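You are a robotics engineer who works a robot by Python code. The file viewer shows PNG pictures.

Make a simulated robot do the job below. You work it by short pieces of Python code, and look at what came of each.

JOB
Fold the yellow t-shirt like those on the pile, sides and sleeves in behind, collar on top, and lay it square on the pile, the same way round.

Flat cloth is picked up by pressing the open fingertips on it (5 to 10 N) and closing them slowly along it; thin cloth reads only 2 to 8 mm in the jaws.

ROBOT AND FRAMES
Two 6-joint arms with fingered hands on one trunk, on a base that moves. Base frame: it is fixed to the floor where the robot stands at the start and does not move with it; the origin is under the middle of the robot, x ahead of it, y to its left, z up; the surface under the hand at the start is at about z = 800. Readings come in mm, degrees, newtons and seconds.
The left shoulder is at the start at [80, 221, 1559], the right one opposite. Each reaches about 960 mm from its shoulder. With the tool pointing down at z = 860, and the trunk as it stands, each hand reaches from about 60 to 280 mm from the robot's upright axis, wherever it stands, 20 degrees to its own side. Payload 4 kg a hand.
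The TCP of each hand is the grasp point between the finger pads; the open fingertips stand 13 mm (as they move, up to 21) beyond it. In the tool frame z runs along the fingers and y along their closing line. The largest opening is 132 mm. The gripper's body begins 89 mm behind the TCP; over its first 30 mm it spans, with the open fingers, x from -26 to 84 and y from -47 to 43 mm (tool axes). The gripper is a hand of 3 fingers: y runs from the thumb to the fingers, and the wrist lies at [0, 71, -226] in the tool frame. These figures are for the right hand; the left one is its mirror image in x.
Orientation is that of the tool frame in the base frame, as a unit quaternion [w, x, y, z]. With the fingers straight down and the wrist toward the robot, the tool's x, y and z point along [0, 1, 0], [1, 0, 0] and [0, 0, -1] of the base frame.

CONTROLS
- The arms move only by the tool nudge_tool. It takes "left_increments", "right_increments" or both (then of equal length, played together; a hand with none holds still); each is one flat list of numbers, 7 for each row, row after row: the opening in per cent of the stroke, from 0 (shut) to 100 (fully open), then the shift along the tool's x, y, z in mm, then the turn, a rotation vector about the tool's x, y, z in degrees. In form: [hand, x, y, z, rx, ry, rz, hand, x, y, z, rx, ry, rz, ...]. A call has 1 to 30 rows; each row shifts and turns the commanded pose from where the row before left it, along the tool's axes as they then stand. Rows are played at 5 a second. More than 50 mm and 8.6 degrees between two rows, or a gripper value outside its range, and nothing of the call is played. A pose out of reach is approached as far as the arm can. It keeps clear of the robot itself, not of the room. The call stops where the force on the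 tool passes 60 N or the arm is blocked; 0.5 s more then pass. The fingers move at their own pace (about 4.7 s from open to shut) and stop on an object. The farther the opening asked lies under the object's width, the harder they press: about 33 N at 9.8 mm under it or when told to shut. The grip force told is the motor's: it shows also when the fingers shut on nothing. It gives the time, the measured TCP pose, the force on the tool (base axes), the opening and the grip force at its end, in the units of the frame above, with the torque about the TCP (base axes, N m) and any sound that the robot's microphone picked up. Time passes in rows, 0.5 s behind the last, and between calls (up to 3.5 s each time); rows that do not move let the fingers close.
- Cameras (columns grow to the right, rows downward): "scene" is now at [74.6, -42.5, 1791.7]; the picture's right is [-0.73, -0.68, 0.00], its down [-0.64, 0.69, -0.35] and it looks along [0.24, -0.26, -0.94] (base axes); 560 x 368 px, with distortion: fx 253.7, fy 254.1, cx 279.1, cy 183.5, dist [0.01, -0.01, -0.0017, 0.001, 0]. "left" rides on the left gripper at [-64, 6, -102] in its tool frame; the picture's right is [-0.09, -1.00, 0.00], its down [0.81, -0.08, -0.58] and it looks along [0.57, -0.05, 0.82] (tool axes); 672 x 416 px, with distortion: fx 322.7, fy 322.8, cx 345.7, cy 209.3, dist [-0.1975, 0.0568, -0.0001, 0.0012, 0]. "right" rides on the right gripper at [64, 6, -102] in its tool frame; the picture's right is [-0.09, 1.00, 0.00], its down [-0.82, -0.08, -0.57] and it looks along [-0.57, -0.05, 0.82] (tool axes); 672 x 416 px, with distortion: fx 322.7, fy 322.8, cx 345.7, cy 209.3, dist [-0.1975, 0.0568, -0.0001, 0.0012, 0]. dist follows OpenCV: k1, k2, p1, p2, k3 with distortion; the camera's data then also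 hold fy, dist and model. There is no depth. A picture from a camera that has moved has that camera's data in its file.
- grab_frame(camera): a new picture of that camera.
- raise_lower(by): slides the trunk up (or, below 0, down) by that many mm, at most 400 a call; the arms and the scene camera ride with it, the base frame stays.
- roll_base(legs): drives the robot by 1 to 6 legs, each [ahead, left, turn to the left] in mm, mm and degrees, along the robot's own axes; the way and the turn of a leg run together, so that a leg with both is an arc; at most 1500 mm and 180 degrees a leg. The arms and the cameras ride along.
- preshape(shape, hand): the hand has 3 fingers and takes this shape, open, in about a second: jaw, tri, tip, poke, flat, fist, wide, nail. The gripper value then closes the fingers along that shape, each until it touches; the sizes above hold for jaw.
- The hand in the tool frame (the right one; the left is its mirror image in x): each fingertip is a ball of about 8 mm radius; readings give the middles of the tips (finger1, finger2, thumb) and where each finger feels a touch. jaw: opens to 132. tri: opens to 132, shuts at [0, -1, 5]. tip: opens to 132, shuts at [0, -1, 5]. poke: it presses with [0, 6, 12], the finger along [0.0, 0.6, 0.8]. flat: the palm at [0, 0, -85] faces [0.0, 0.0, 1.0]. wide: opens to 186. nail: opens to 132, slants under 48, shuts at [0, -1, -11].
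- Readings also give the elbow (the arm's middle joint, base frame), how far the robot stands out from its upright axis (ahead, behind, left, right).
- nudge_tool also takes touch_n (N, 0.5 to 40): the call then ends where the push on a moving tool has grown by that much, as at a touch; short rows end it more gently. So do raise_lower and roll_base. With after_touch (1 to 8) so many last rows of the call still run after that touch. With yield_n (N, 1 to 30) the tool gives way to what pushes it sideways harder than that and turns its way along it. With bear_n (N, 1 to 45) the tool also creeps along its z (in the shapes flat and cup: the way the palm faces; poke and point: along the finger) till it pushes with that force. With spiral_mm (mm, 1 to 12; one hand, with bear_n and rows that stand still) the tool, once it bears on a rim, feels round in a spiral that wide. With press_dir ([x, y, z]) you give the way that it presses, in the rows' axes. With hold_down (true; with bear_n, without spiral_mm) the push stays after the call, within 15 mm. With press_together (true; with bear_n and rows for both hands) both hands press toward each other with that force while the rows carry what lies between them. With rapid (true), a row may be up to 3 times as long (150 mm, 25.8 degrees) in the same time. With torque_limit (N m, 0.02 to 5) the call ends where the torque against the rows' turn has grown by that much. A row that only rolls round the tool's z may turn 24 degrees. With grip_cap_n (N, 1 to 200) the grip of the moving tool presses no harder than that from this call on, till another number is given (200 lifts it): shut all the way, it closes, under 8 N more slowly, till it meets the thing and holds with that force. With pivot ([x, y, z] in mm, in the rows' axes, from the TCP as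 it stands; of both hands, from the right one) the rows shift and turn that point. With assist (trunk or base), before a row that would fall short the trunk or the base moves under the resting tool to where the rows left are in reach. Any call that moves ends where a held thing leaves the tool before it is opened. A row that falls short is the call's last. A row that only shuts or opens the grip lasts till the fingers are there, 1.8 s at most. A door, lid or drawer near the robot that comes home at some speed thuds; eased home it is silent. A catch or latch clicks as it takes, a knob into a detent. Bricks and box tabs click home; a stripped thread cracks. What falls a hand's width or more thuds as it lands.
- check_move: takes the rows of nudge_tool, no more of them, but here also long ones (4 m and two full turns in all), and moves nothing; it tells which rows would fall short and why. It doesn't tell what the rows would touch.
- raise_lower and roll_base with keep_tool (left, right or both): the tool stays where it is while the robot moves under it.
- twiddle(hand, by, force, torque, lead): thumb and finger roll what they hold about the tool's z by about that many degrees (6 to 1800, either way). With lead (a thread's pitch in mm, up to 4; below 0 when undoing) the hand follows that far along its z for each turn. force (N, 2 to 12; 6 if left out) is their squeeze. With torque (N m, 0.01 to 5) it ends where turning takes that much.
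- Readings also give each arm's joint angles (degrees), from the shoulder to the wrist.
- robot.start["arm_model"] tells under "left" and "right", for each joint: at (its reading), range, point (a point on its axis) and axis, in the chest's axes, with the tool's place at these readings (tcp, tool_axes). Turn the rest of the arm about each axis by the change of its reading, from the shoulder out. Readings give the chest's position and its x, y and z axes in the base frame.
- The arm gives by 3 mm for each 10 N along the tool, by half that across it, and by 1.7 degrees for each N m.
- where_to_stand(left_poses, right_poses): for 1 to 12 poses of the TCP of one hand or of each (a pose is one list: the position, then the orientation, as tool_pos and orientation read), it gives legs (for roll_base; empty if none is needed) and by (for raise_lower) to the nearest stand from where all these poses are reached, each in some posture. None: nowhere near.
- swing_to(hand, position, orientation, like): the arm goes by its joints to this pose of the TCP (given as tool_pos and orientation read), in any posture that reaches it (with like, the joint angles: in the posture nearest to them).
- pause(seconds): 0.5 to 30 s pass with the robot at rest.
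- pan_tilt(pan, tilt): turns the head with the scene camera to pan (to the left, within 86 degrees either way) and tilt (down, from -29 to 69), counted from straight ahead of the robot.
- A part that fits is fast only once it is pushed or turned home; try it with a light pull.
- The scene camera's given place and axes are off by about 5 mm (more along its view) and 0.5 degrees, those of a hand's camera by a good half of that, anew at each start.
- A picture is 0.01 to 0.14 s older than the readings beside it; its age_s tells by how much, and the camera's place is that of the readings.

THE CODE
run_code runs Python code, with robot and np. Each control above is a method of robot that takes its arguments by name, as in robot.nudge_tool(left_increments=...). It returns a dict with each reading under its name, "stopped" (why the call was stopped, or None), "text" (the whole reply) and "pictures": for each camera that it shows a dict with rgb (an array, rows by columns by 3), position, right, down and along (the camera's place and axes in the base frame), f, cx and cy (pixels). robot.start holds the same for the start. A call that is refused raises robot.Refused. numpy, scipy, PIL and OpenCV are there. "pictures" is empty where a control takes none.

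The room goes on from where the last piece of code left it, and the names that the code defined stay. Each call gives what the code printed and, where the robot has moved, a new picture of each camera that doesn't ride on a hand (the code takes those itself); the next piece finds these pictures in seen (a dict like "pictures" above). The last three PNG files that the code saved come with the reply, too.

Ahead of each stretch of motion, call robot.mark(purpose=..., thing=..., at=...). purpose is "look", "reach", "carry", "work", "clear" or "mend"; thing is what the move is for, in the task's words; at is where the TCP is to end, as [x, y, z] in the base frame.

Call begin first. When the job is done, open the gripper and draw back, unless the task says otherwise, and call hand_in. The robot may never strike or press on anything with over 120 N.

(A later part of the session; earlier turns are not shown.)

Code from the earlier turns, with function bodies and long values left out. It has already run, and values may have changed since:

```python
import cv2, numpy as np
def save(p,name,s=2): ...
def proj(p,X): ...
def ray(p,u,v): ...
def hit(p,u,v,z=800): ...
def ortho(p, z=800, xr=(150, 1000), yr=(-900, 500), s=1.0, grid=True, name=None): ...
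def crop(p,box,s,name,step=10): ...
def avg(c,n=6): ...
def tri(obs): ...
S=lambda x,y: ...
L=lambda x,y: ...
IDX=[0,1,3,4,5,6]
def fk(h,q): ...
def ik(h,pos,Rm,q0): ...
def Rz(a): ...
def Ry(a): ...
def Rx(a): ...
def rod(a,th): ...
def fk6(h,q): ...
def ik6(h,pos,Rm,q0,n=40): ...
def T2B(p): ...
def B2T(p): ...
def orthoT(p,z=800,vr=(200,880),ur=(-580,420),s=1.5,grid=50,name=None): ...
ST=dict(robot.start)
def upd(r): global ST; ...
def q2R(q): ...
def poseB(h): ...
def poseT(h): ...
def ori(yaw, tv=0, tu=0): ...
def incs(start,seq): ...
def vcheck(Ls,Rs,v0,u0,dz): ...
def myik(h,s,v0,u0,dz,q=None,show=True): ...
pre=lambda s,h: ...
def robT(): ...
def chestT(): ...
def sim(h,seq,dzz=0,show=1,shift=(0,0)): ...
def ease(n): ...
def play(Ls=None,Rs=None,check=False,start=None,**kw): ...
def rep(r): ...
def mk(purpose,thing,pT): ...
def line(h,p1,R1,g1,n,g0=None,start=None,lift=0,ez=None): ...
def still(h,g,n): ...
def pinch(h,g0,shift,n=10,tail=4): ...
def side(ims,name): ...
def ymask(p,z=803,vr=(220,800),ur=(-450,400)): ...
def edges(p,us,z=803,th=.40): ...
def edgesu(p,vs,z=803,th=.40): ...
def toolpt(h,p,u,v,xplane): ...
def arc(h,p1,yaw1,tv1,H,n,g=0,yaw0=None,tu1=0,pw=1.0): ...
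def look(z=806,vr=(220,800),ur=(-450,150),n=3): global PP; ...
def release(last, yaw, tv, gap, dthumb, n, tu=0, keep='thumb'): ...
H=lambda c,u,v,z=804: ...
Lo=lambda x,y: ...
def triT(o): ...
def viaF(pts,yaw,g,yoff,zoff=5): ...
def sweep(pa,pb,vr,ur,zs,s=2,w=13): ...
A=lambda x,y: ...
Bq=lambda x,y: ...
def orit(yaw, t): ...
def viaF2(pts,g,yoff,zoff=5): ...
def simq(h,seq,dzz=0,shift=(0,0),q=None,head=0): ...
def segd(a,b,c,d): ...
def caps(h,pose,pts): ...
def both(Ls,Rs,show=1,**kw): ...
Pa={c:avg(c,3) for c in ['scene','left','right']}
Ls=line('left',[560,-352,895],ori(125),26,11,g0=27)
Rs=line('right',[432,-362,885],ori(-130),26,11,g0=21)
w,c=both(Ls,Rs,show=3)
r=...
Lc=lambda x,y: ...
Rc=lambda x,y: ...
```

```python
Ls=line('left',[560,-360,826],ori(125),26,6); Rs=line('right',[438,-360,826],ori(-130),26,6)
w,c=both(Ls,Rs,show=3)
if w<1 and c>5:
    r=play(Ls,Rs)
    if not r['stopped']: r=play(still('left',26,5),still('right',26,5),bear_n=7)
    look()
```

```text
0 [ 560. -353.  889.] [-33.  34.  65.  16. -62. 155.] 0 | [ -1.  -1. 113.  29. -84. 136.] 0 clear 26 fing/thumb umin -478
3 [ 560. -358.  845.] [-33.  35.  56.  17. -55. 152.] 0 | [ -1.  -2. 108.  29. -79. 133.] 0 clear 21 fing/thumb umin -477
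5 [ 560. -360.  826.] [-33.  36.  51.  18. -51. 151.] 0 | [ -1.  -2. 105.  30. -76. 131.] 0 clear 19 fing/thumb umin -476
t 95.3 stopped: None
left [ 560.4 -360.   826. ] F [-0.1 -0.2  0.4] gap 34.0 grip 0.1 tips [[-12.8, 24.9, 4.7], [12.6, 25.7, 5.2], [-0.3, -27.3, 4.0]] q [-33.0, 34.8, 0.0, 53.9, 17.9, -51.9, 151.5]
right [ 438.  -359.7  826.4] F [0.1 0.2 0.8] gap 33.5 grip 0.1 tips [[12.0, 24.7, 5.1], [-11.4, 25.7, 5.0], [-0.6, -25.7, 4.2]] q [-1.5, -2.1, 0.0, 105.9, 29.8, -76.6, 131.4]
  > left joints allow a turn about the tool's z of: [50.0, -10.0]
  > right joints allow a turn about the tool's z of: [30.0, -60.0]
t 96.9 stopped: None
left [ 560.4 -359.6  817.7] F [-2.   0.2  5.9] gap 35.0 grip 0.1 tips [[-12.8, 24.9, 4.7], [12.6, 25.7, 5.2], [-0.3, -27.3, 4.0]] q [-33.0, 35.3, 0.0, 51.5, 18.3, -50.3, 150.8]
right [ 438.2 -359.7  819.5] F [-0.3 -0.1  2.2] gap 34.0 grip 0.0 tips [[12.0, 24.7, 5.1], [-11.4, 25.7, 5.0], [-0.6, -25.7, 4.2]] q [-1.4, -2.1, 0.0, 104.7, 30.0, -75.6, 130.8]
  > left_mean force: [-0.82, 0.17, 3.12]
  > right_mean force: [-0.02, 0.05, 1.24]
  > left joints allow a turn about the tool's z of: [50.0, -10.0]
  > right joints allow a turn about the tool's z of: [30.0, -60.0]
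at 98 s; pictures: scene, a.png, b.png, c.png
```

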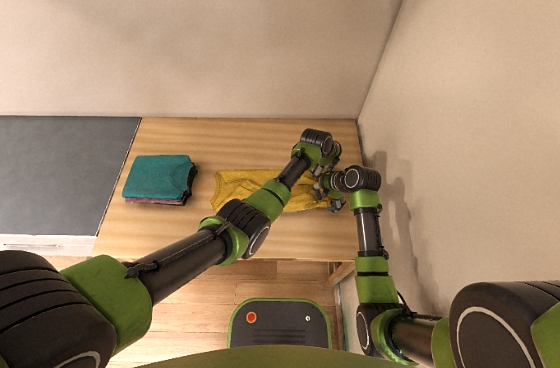

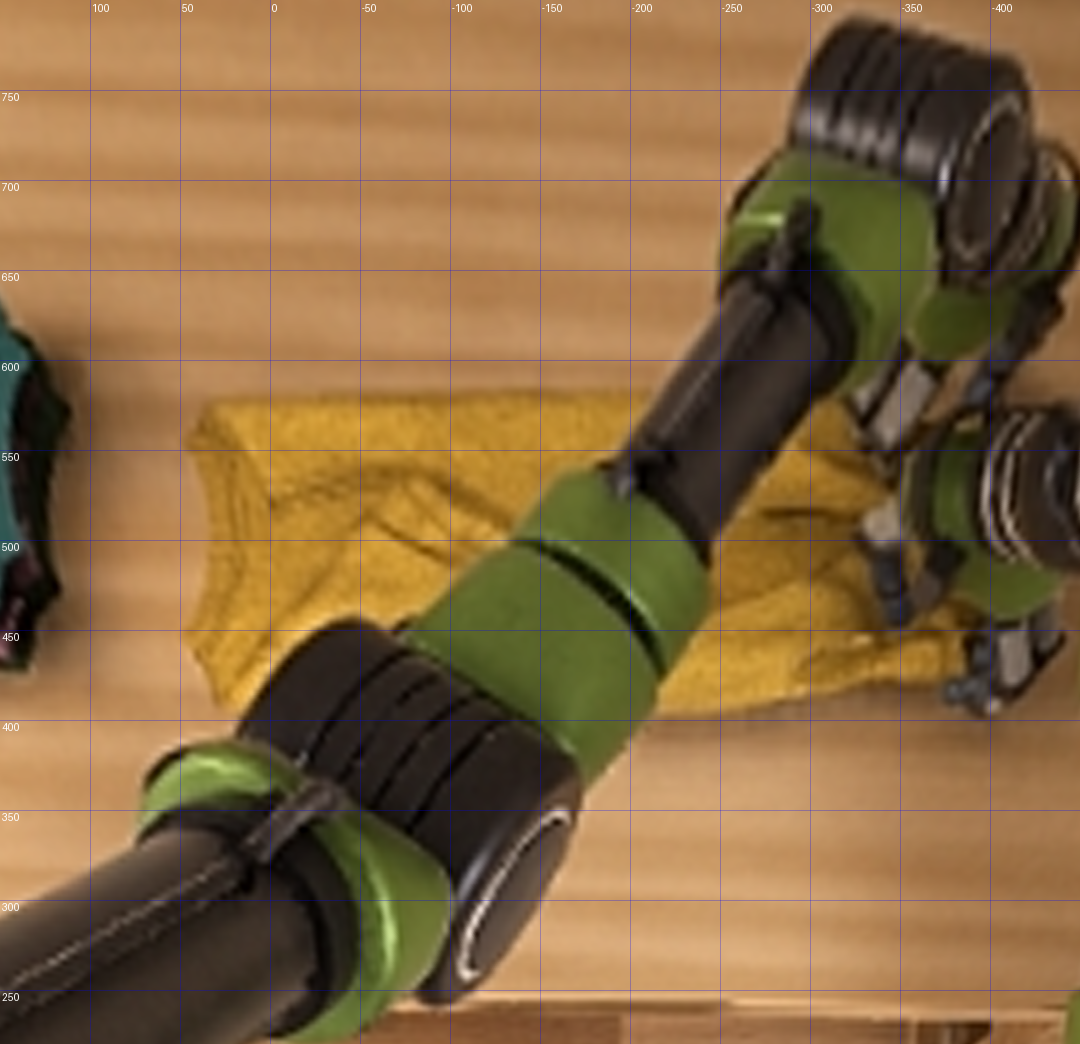

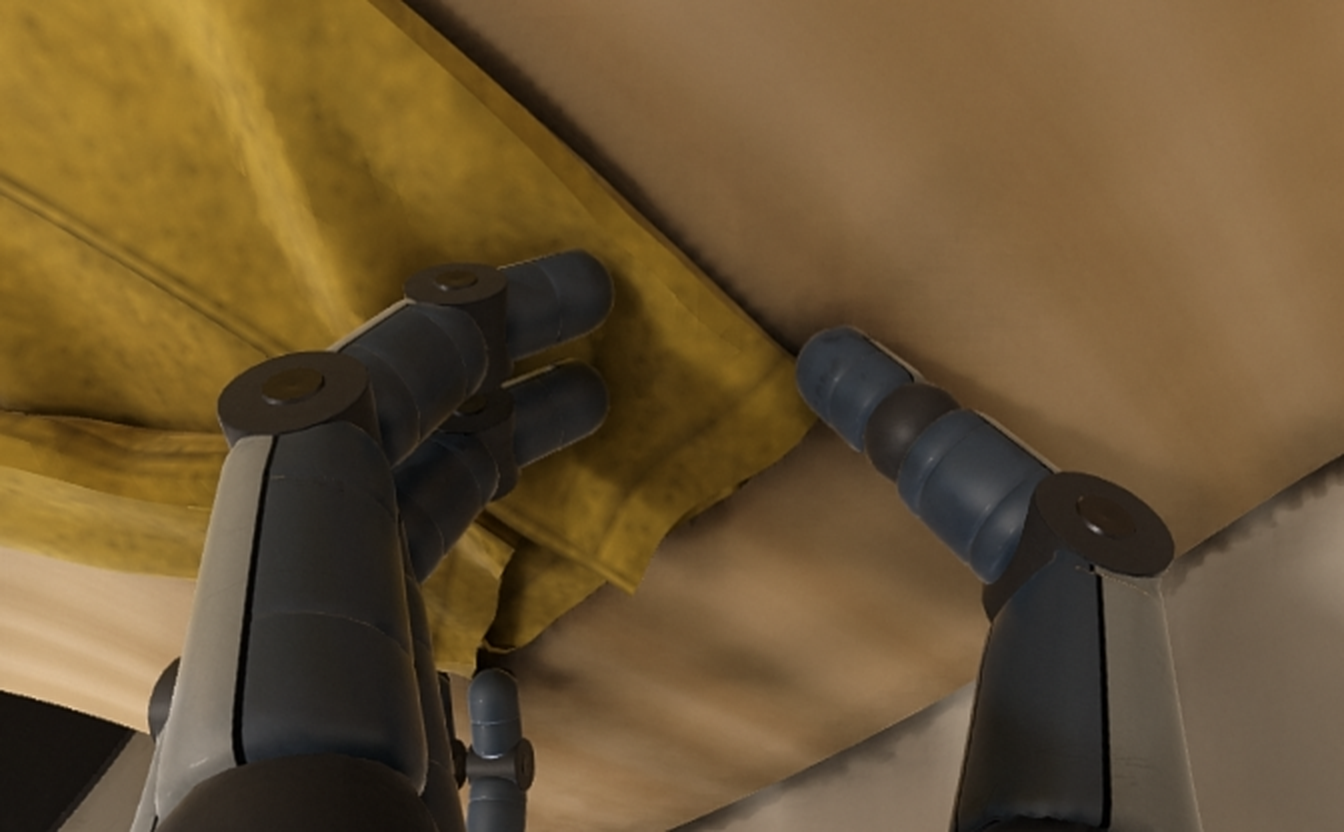

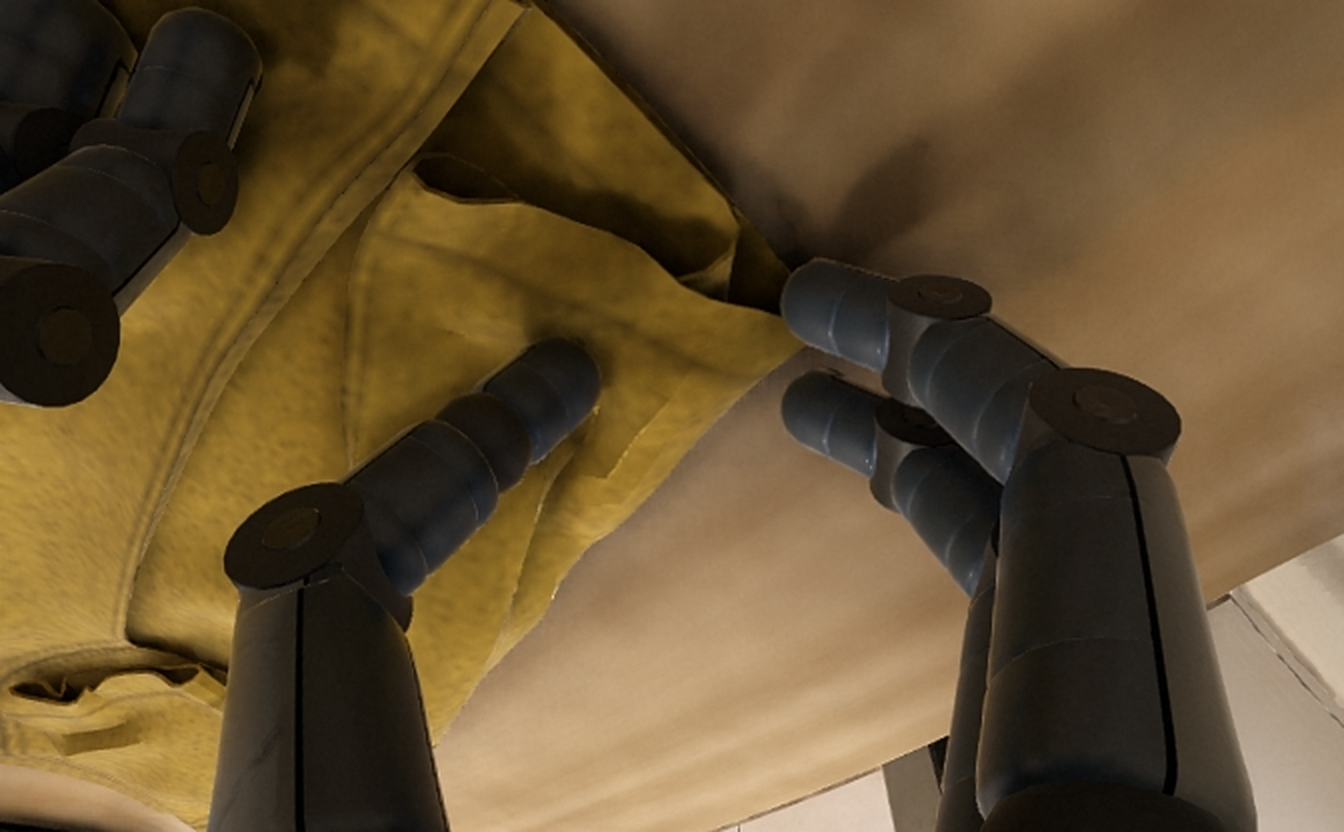

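```python
mk("work","yellow t-shirt, pinch hem corners",[438,-360,815])
r=play(still('left',26,3)+pinch('left',26,2,n=8,tail=3),still('right',26,3)+pinch('right',26,-2,n=8,tail=3),bear_n=7)
look()
```

```text
t 103.5 stopped: None
left [ 559.2 -357.8  814.6] F [-2.3  0.9  7. ] gap 7.8 grip 32.6 tips [[-12.3, 6.7, 3.0], [11.7, 6.0, 1.6], [-0.4, -5.1, 0.1]] q [-32.9, 35.0, 0.0, 51.5, 18.6, -49.7, 150.5]
right [ 439.8 -357.8  813.3] F [0.7 1.1 6.2] gap 7.0 grip 33.1 tips [[12.7, 6.8, 3.2], [-11.6, 7.7, 3.3], [-0.6, -4.1, 0.3]] q [-1.7, -2.0, 0.0, 103.4, 30.1, -74.4, 130.3]
  > left_mean force: [-1.41, 1.25, 6.25]
  > right_mean force: [0.87, 0.83, 5.93]
  > left joints allow a turn about the tool's z of: [50.0, -10.0]
  > right joints allow a turn about the tool's z of: [30.0, -70.0]
at 103 s; pictures: scene, a.png, b.png, c.png
```

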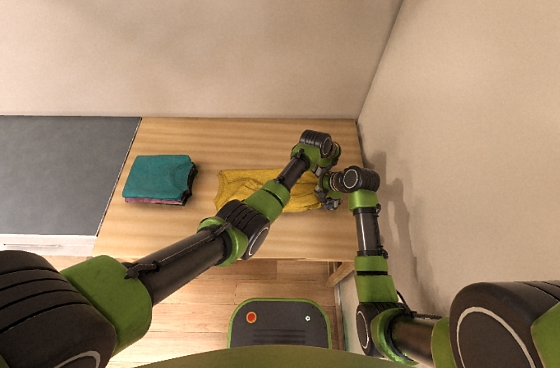

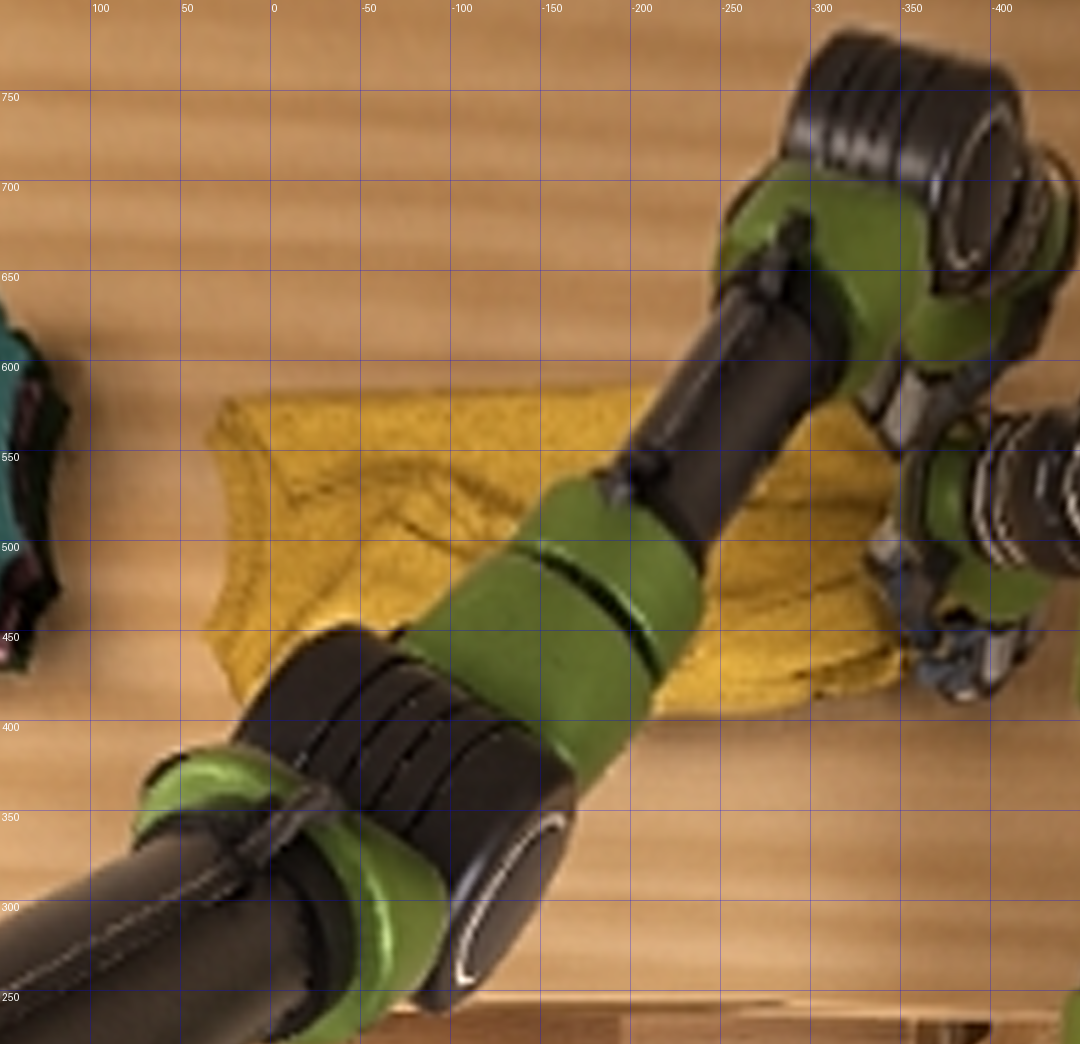

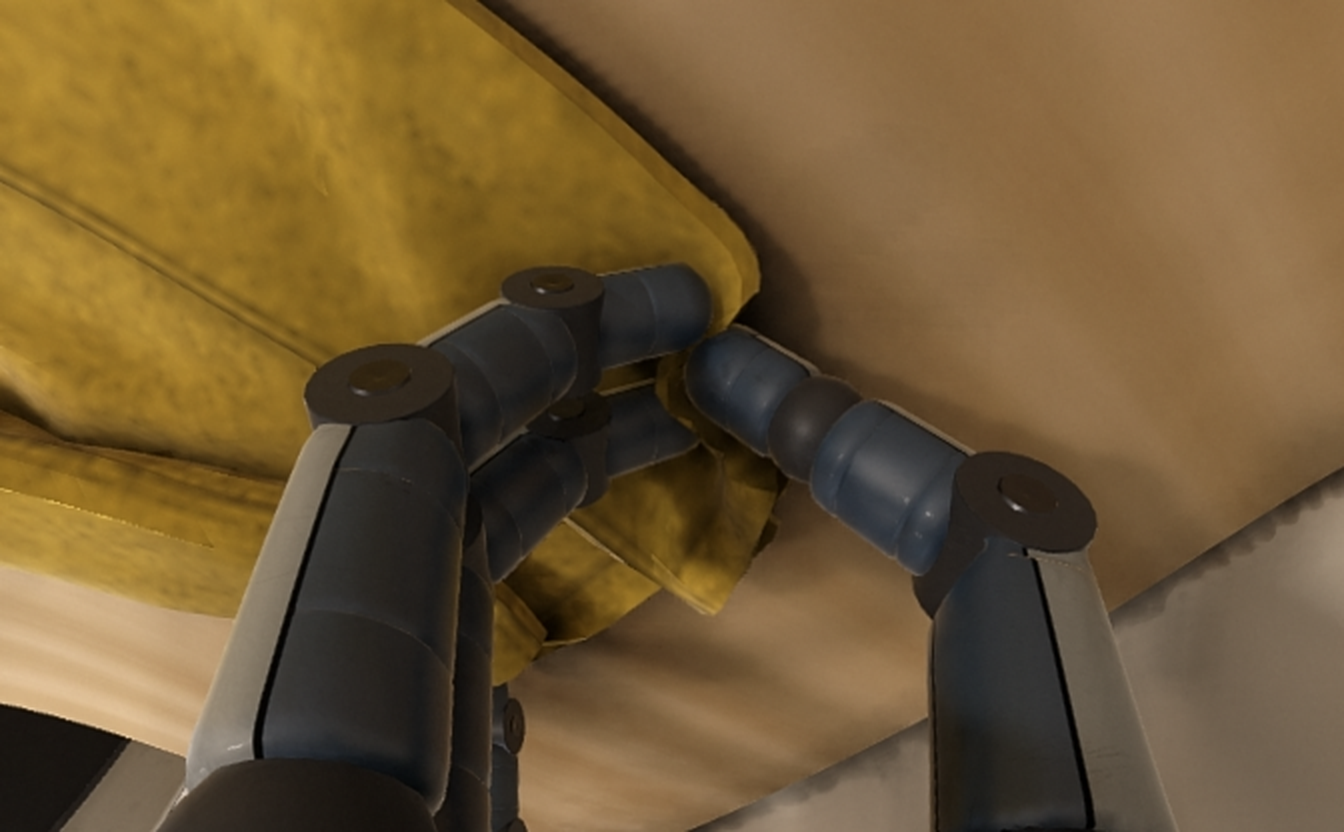

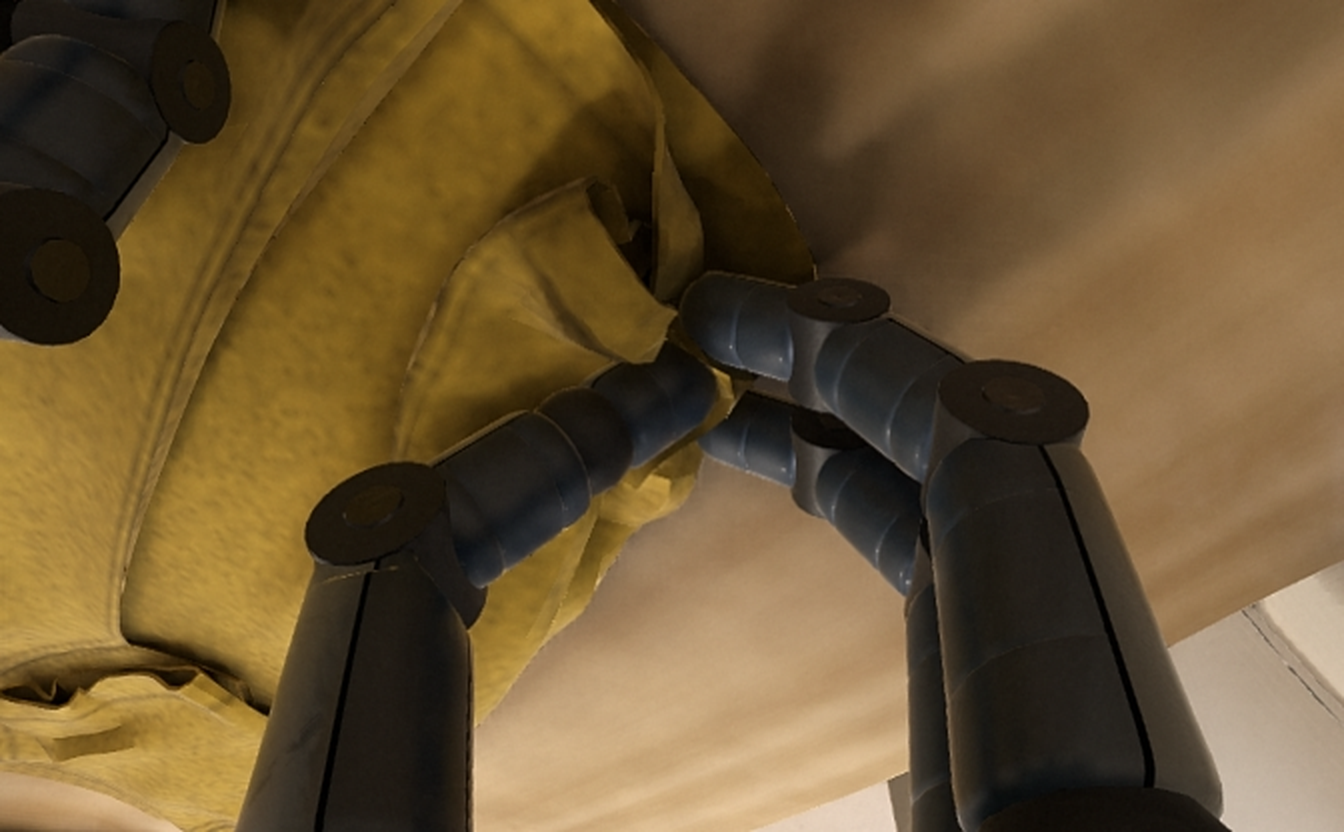

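```python
Ls=line('left',[561,-340,875],ori(125,0,4),0,6,ez=0.8); Rs=line('right',[437,-340,875],ori(-128,0,4),0,6,ez=0.8)
w,c=both(Ls,Rs,show=3)
if w<1 and c>5:
    mk("work","yellow t-shirt, fold hem up to collar",[430,-9,850])
    r=play(Ls,Rs); look()
```

```text
0 [ 559. -356.  824.] [-33.  35.  52.  19. -51. 150.] 0 | [ -2.  -1. 104.  30. -76. 131.] 0 clear 21 back/cam umin -474
3 [ 561. -345.  862.] [-31.  33.  62.  21. -58. 151.] 0 | [ -5.  -0. 110.  26. -81. 136.] 0 clear 21 back/cam umin -471
5 [ 561. -340.  875.] [-30.  32.  65.  22. -60. 151.] 0 | [ -6.   1. 111.  24. -84. 137.] 0 clear 21 back/cam umin -470
t 105.1 stopped: None
left [ 560.6 -340.   871.2] F [-0.1 -0.5 -0.3] gap 7.5 grip 32.9 tips [[-12.3, 6.7, 3.0], [11.4, 4.9, 2.2], [-0.4, -5.1, 0.1]] q [-30.0, 30.9, 0.0, 67.4, 21.6, -60.1, 151.1]
right [ 437.3 -340.6  871.9] F [-0.2  0.4 -0.2] gap 6.8 grip 32.9 tips [[12.7, 6.8, 3.2], [-11.6, 7.7, 3.3], [-0.6, -4.1, 0.3]] q [-6.7, -0.1, 0.0, 112.0, 23.8, -83.2, 137.3]
  > left joints allow a turn about the tool's z of: [80.0, -10.0]
  > right joints allow a turn about the tool's z of: [30.0, -50.0]
at 105 s; pictures: scene, a.png, b.png, c.png
```

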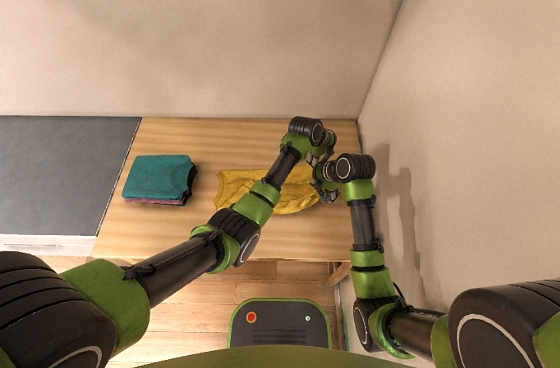

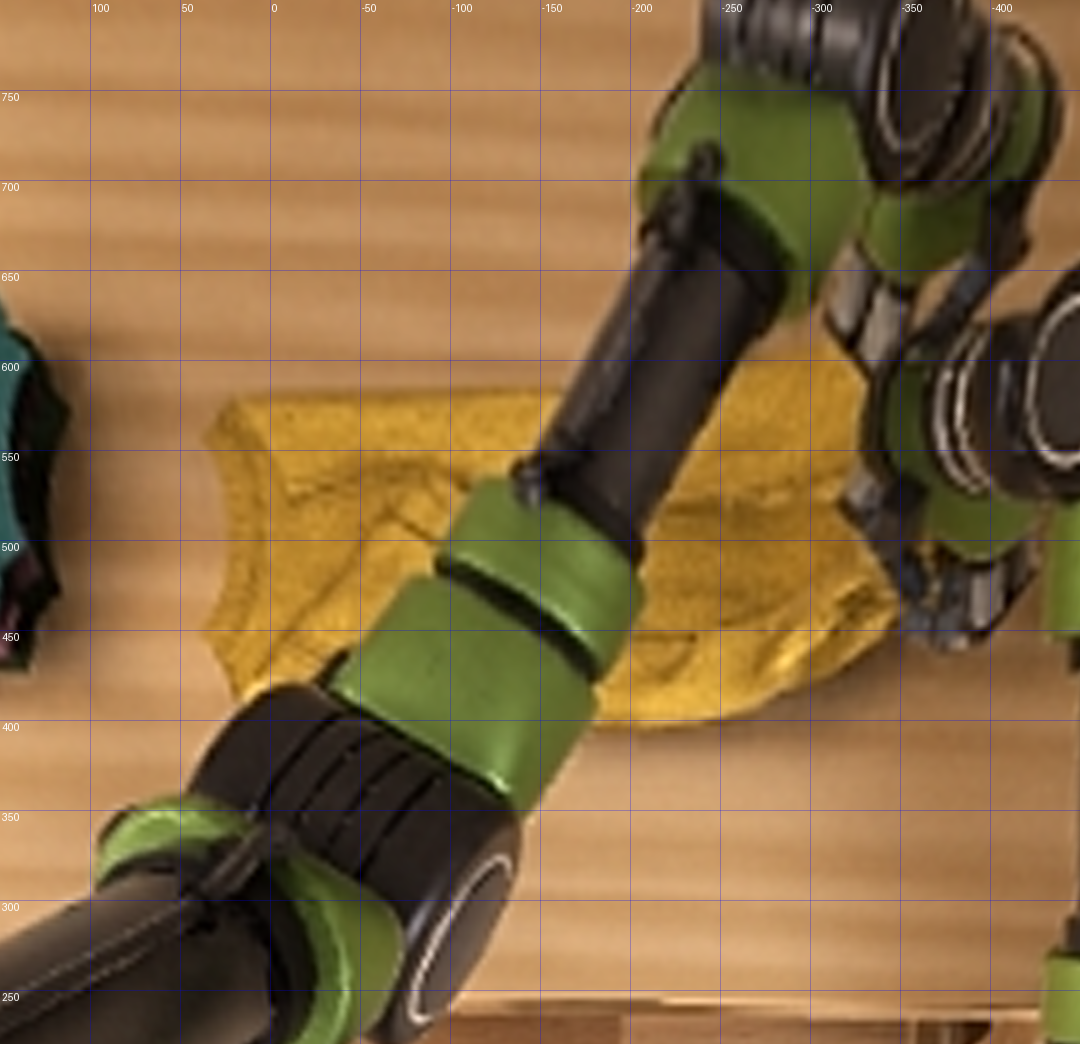

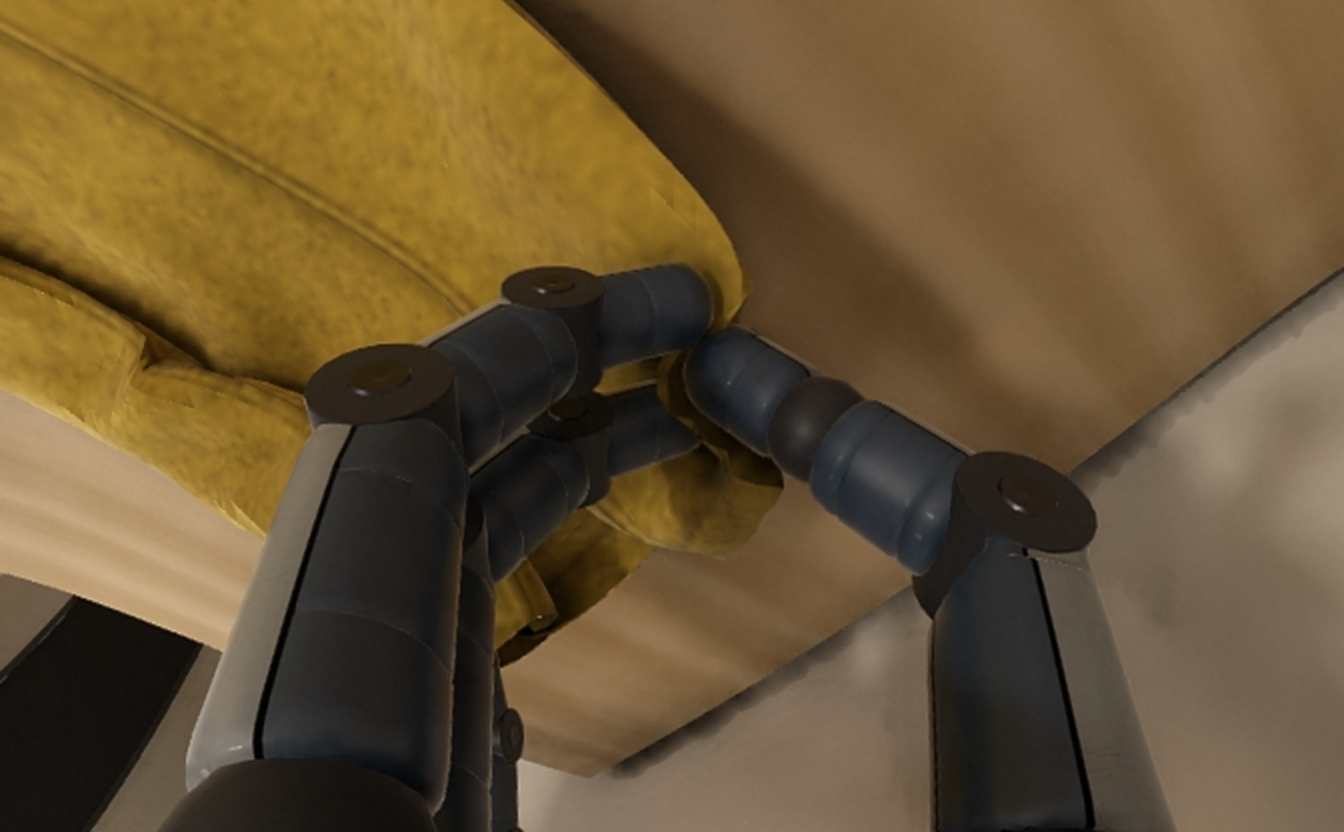

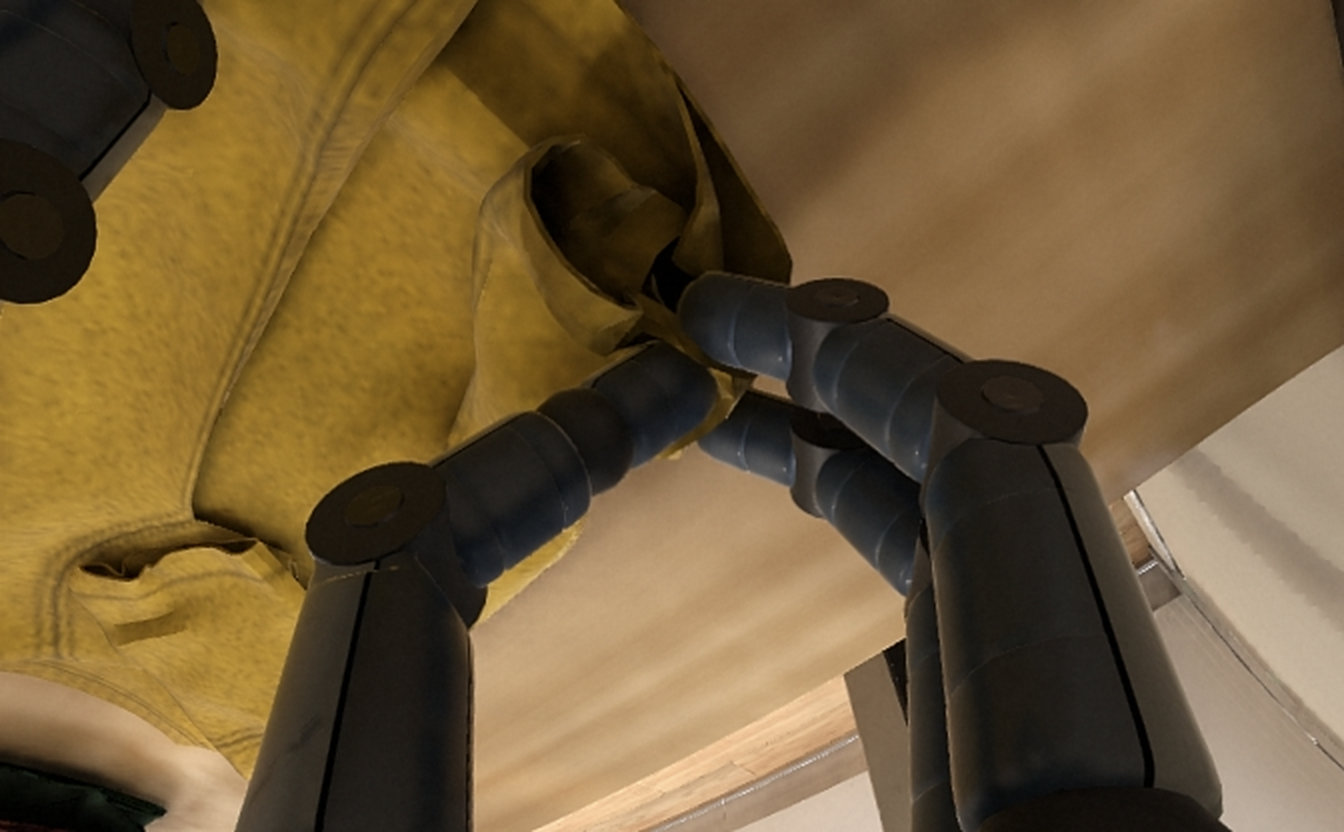

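```python
L1=line('left',[566,-280,935],ori(122,0,14),0,7); R1=line('right',[421,-280,935],ori(-122,0,14),0,7)
print(both(L1,R1,show=3))
sL=(L1[-1][0]+[0,200,0],L1[-1][1]); sR=(R1[-1][0]+[0,200,0],R1[-1][1])
L2=line('left',[566,-12,848],ori(120,0,38),0,8,start=sL,ez=1.5); R2=line('right',[421,-12,848],ori(-116,0,38),0,8,start=sR,ez=1.5)
print(both(L2,R2,show=3,shift=(0,200)))
print('E grasp')
for tu in (-20,-35):
  for yl,yr in ((90,-90),(105,-105)):
    both([([560,-170,825],ori(yl,0,tu),25)],[([420,-170,825],ori(yr,0,tu),25)],shift=(0,200))
```

```text
0 [ 561. -335.  876.] [-29.  31.  67.  23. -60. 150.] 0 | [ -8.   0. 112.  23. -84. 138.] 0 clear 22 back/cam umin -470
3 [ 564. -304.  910.] [-24.  28.  76.  30. -66. 146.] 0 | [-15.   3. 115.  16. -90. 142.] 0 clear 27 back/cam umin -460
6 [ 566. -280.  935.] [-20.  27.  82.  36. -70. 144.] 0 | [-21.   6. 117.  12. -96. 145.] 0 clear 31 back/cam umin -448
(np.float64(0.10146173594953585), np.float64(21.641647646402525))
0 [566. -75. 933.] [-19.  26.  82.  38. -69. 143.] 0 | [-23.   6. 116.  10. -96. 145.] 0 clear 31 back/cam umin -244
3 [566. -46. 904.] [-13.  22.  79.  54. -66. 132.] 0 | [-31.  10. 106.  -1. -95. 146.] 0 clear 27 back/cam umin -224
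6 [566. -17. 857.] [ -6.  21.  68.  72. -65. 114.] 0 | [-38.  14.  90. -10. -91. 148.] 0 clear 22 fore2/neck umin -198
7 [566. -12. 848.] [ -5.  21.  65.  75. -66. 111.] 0 | [-39.  14.  87. -11. -90. 149.] 0 clear 19 fore2/wrist umin -193
(np.float64(0.026897946800550673), np.float64(19.243048222004035))
E grasp
0 [ 560 -170  825] [-37.  51.  27.  17. -66. 122.] 25 | [  13.    4.   92.   61. -104.   89.] 0 clear 3 back/cam umin -376
0 [ 560 -170  825] [-38.  53.  22.  10. -55. 137.] 12 | [ 13.   1.  96.  60. -95. 101.] 0 clear 10 back/cam umin -373
0 [ 560 -170  825] [-41.  52.  27.   4. -74. 129.] 59 | [  19.    6.   82.   74. -108.   83.] 0 clear 3 back/cam umin -419
0 [ 560 -170  825] [-42.  51.  27.  -3. -67. 144.] 49 | [ 20.   3.  86.  74. -99.  96.] 0 clear 10 back/cam umin -417
at 105 s; pictures: none, as the robot has not moved
```

```python
for sh in (140,170):
  print('shift',sh)
  both([([566,-12,848],ori(120,0,38),0)],[([421,-12,848],ori(-116,0,32),0)],shift=(0,sh))
  for dzz in (0,-60):
    for tu in (-20,-32):
      print(dzz,tu,end=' ')
      both([([558,-165,825],ori(108,0,tu),25)],[([420,-165,825],ori(-108,0,tu),25)],shift=(0,sh),dzz=dzz)
```

```text
shift 140
0 [566 -12 848] [  2.  21.  65.  75. -72. 110.] 0 | [-42.  18.  83.  -7. -86. 153.] 0 clear 22 fore2/neck umin -231
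0 -20 0 [ 558 -165  825] [-34.  42.  43.  10. -65. 137.] 0 | [  4.  -1.  98.  58. -85. 108.] 0 clear 11 back/cam umin -368
0 -32 0 [ 558 -165  825] [-37.  57.  12.  -2. -55. 142.] 2 | [  9.  -0.  92.  71. -87. 102.] 0 clear 11 back/cam umin -404
-60 -20 0 [ 558 -165  825] [-34.  40.  56.   9. -76. 139.] 0 | [  4.  -0. 107.  58. -90. 117.] 0 clear 11 back/cam umin -367
-60 -32 0 [ 558 -165  825] [-37.  47.  41.  -2. -75. 142.] 0 | [  9.  -0. 102.  71. -91. 112.] 0 clear 11 back/cam umin -404
shift 170
0 [566 -12 848] [ -2.  21.  65.  75. -69. 110.] 0 | [-40.  15.  88.  -7. -87. 151.] 0 clear 29 fore2/neck umin -218
0 -20 0 [ 558 -165  825] [-36.  48.  32.   9. -59. 138.] 0 | [  8.  -1.  98.  59. -89. 106.] 0 clear 11 back/cam umin -367
0 -32 0 [ 558 -165  825] [-39.  50.  27.  -2. -64. 144.] 20 | [ 14.   0.  91.  71. -92. 101.] 0 clear 11 back/cam umin -404
-60 -20 0 [ 558 -165  825] [-36.  44.  48.   8. -72. 140.] 0 | [  8.   0. 107.  59. -94. 114.] 0 clear 11 back/cam umin -367
-60 -32 0 [ 558 -165  825] [-39.  55.  27.  -2. -68. 144.] 0 | [ 14.   0. 101.  72. -95. 110.] 0 clear 11 back/cam umin -404
at 105 s; pictures: none, as the robot has not moved
```

```python
L1=line('left',[566,-275,935],ori(122,0,14),0,7); R1=line('right',[421,-275,935],ori(-122,0,14),0,7)
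r=play(L1,R1)
if not r['stopped']:
    r=upd(robot.roll_base(legs=[[0,130,0]])); rep(r); print(robT())
    if not r['stopped']:
        L2=line('left',[565,-22,856],ori(120,0,36),0,9,ez=2.2); R2=line('right',[420,-22,856],ori(-116,0,32),0,9,ez=2.2)
        w,c=both(L2,R2,show=3)
        if w<1 and c>5: r=play(L2,R2)
look()
```

```text
t 107.4 stopped: None
left [ 565.7 -274.6  935. ] F [-0.7 -1.5 -0.2] gap 7.5 grip 33.0 tips [[-12.3, 6.7, 3.0], [11.4, 4.9, 2.2], [-0.4, -5.1, 0.1]] q [-19.9, 26.0, 0.0, 83.4, 35.9, -71.0, 145.1]
right [ 420.4 -273.7  935. ] F [ 0.7  0.9 -0.5] gap 6.8 grip 33.2 tips [[11.7, 6.2, 2.8], [-11.6, 7.7, 3.3], [-0.6, -4.1, 0.3]] q [-22.3, 6.0, 0.0, 116.9, 10.8, -96.0, 145.3]
  > left joints allow a turn about the tool's z of: [90.0, -20.0]
  > right joints allow a turn about the tool's z of: [30.0, -40.0]
t 109.5 stopped: None
left [ 565.6 -145.   934.9] F [-0.7 -1.4  0.6] gap 7.5 grip 33.1 tips [[-12.3, 6.7, 3.0], [11.4, 4.9, 2.2], [-0.4, -5.1, 0.1]] q [-20.0, 25.8, 0.0, 83.6, 35.9, -70.7, 144.9]
right [ 420.3 -143.2  934.9] F [0.1 1.1 0.3] gap 6.8 grip 33.4 tips [[11.7, 6.2, 2.8], [-11.6, 7.7, 3.3], [-0.6, -4.1, 0.3]] q [-22.3, 6.0, 0.0, 116.9, 10.9, -96.0, 145.3]
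(np.float64(-57.015986667970786), np.float64(-67.37935339759336), 0.29999999999999893)
0 [ 566. -138.  935.] [-19.  26.  83.  38. -70. 143.] 0 | [-23.   7. 115.  10. -96. 146.] 0 clear 30 back/cam umin -311
3 [565. -94. 923.] [-11.  22.  83.  50. -70. 135.] 0 | [-32.  11. 108.   2. -96. 148.] 0 clear 29 back/cam umin -287
6 [565. -40. 879.] [ -2.  20.  75.  67. -71. 119.] 0 | [-40.  16.  92.  -5. -91. 152.] 0 clear 23 fore2/neck umin -254
8 [565. -22. 856.] [  1.  20.  68.  72. -72. 112.] 0 | [-42.  18.  85.  -7. -88. 153.] 0 clear 19 fore2/neck umin -240
t 112.6 stopped: None
left [564.9 -21.7 856.1] F [-0.9 -2.8  0.8] gap 7.5 grip 32.5 tips [[-12.3, 6.7, 3.0], [11.4, 4.9, 2.2], [-0.4, -5.1, 0.1]] q [1.1, 19.4, 0.0, 70.3, 72.3, -72.2, 113.1]
right [420.1 -21.  855.5] F [0.8 2.1 0.7] gap 6.5 grip 33.0 tips [[11.7, 6.2, 2.8], [-11.6, 7.7, 3.3], [-0.6, -4.1, 0.3]] q [-42.9, 18.1, 0.0, 85.2, -7.6, -87.9, 153.3]
  > left joints allow a turn about the tool's z of: [80.0, -40.0]
  > right joints allow a turn about the tool's z of: [20.0, -60.0]
at 113 s; pictures: scene, a.png, b.png, c.png
```

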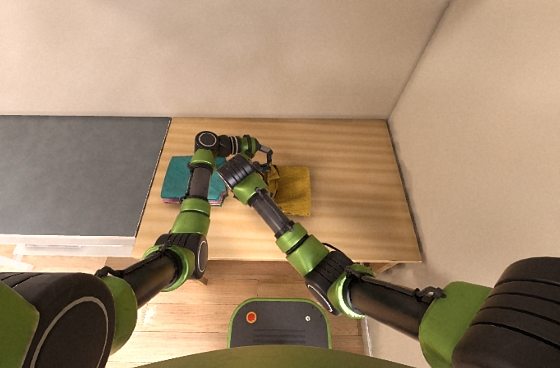

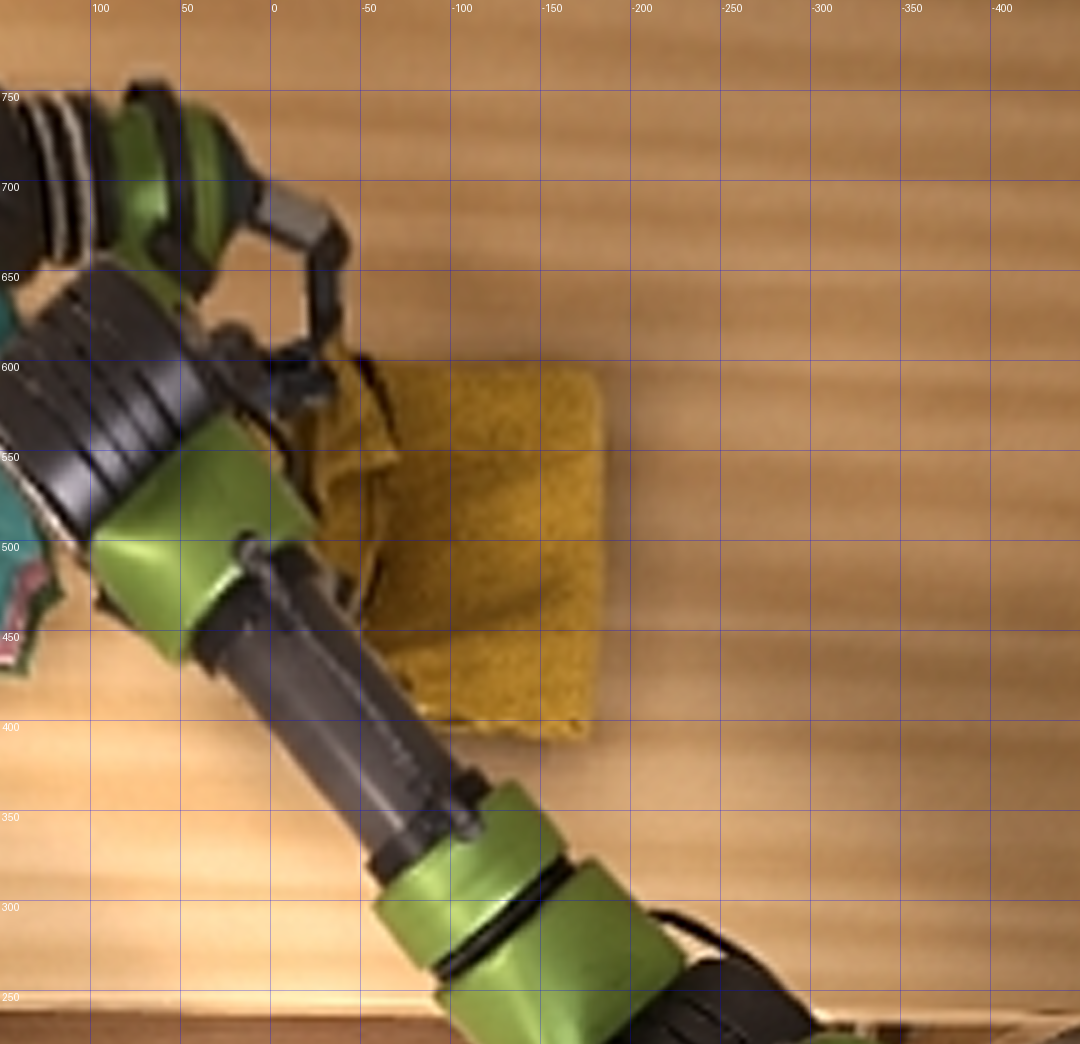

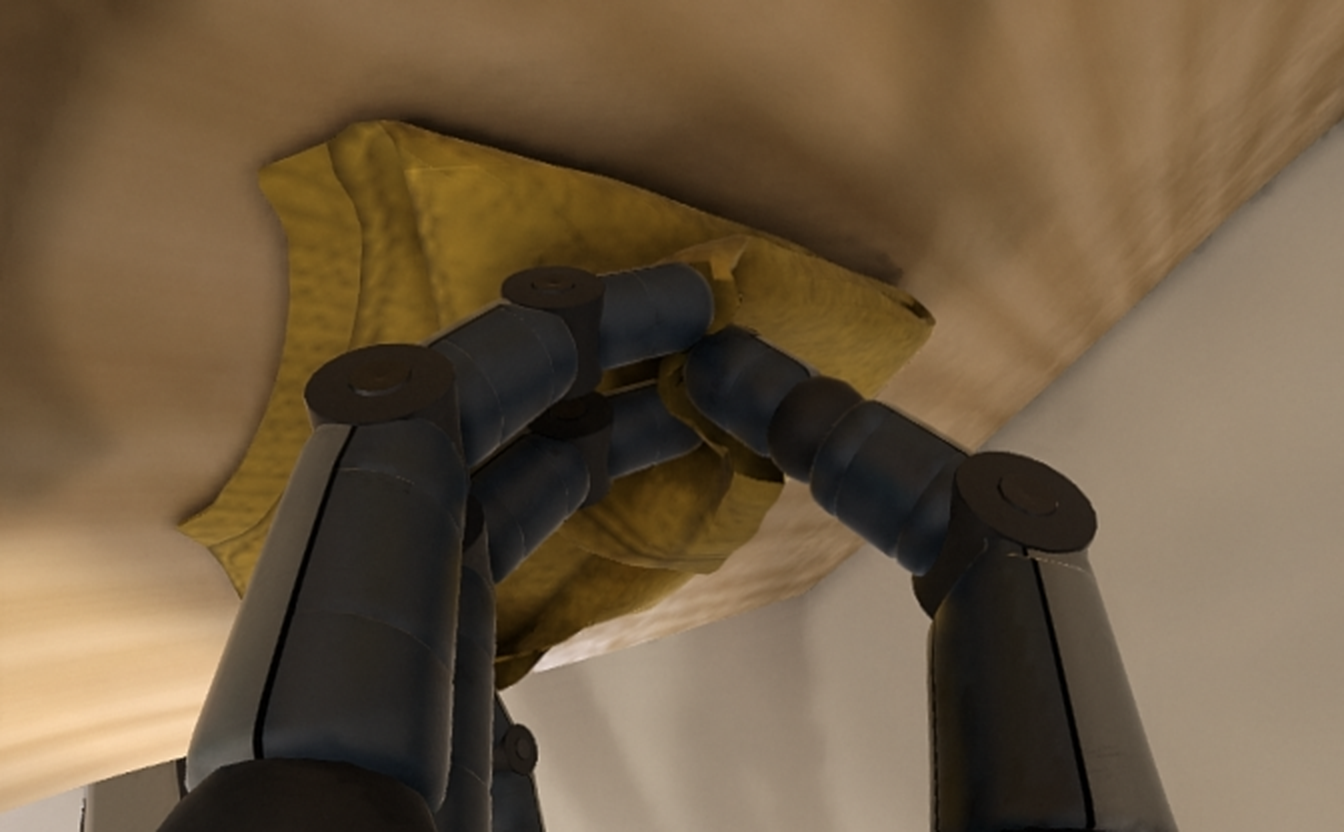

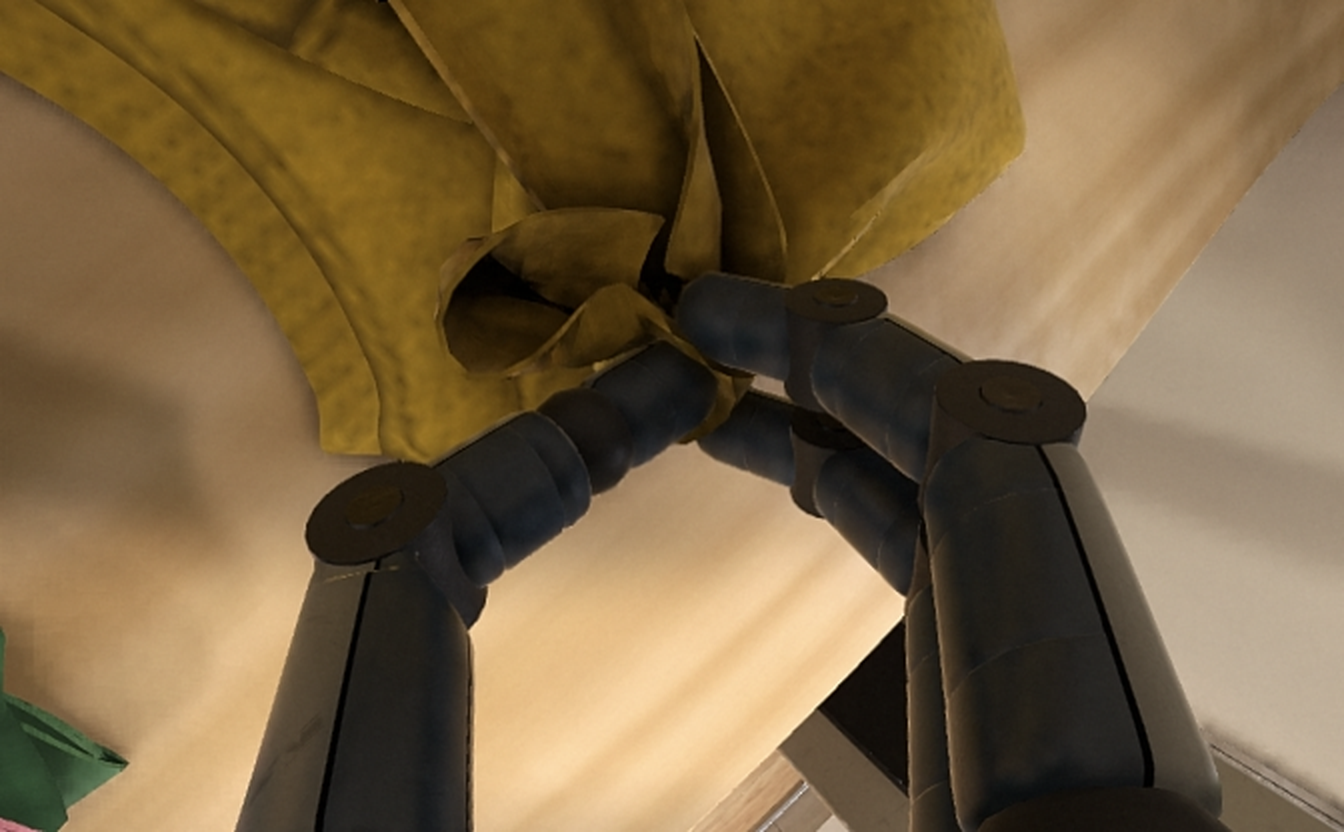

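```python
print('collar far',H('left',258,178,803),'near',H('left',178,526,803),H('right',322,453,803))
print('far shoulder',H('left',385,121,806))
print('green collar near',H('right',128,764,812))
Sx=lambda u,v:(PP['scene'],u,v)
crop(PP['scene'],(255,150,325,225),14,'a.png',5)
for z in (812,820,828): print(z,'fold far',H('left',935,320,z),'fold near',H('right',1025,150,z))
```

```text
collar far [554.3  45.6 803. ] near [449.2  45.5 803. ] [443.8  47.3 803. ]
far shoulder [572.7  29.4 806. ]
green collar near [423.4 133.6 812. ]
812 fold far [ 579.6 -196.8  812. ] fold near [ 376.7 -181.   812. ]
820 fold far [ 582.4 -176.6  820. ] fold near [ 381.9 -170.9  820. ]
828 fold far [ 585.2 -156.3  828. ] fold near [ 387.1 -160.9  828. ]
at 113 s; pictures: a.png
```

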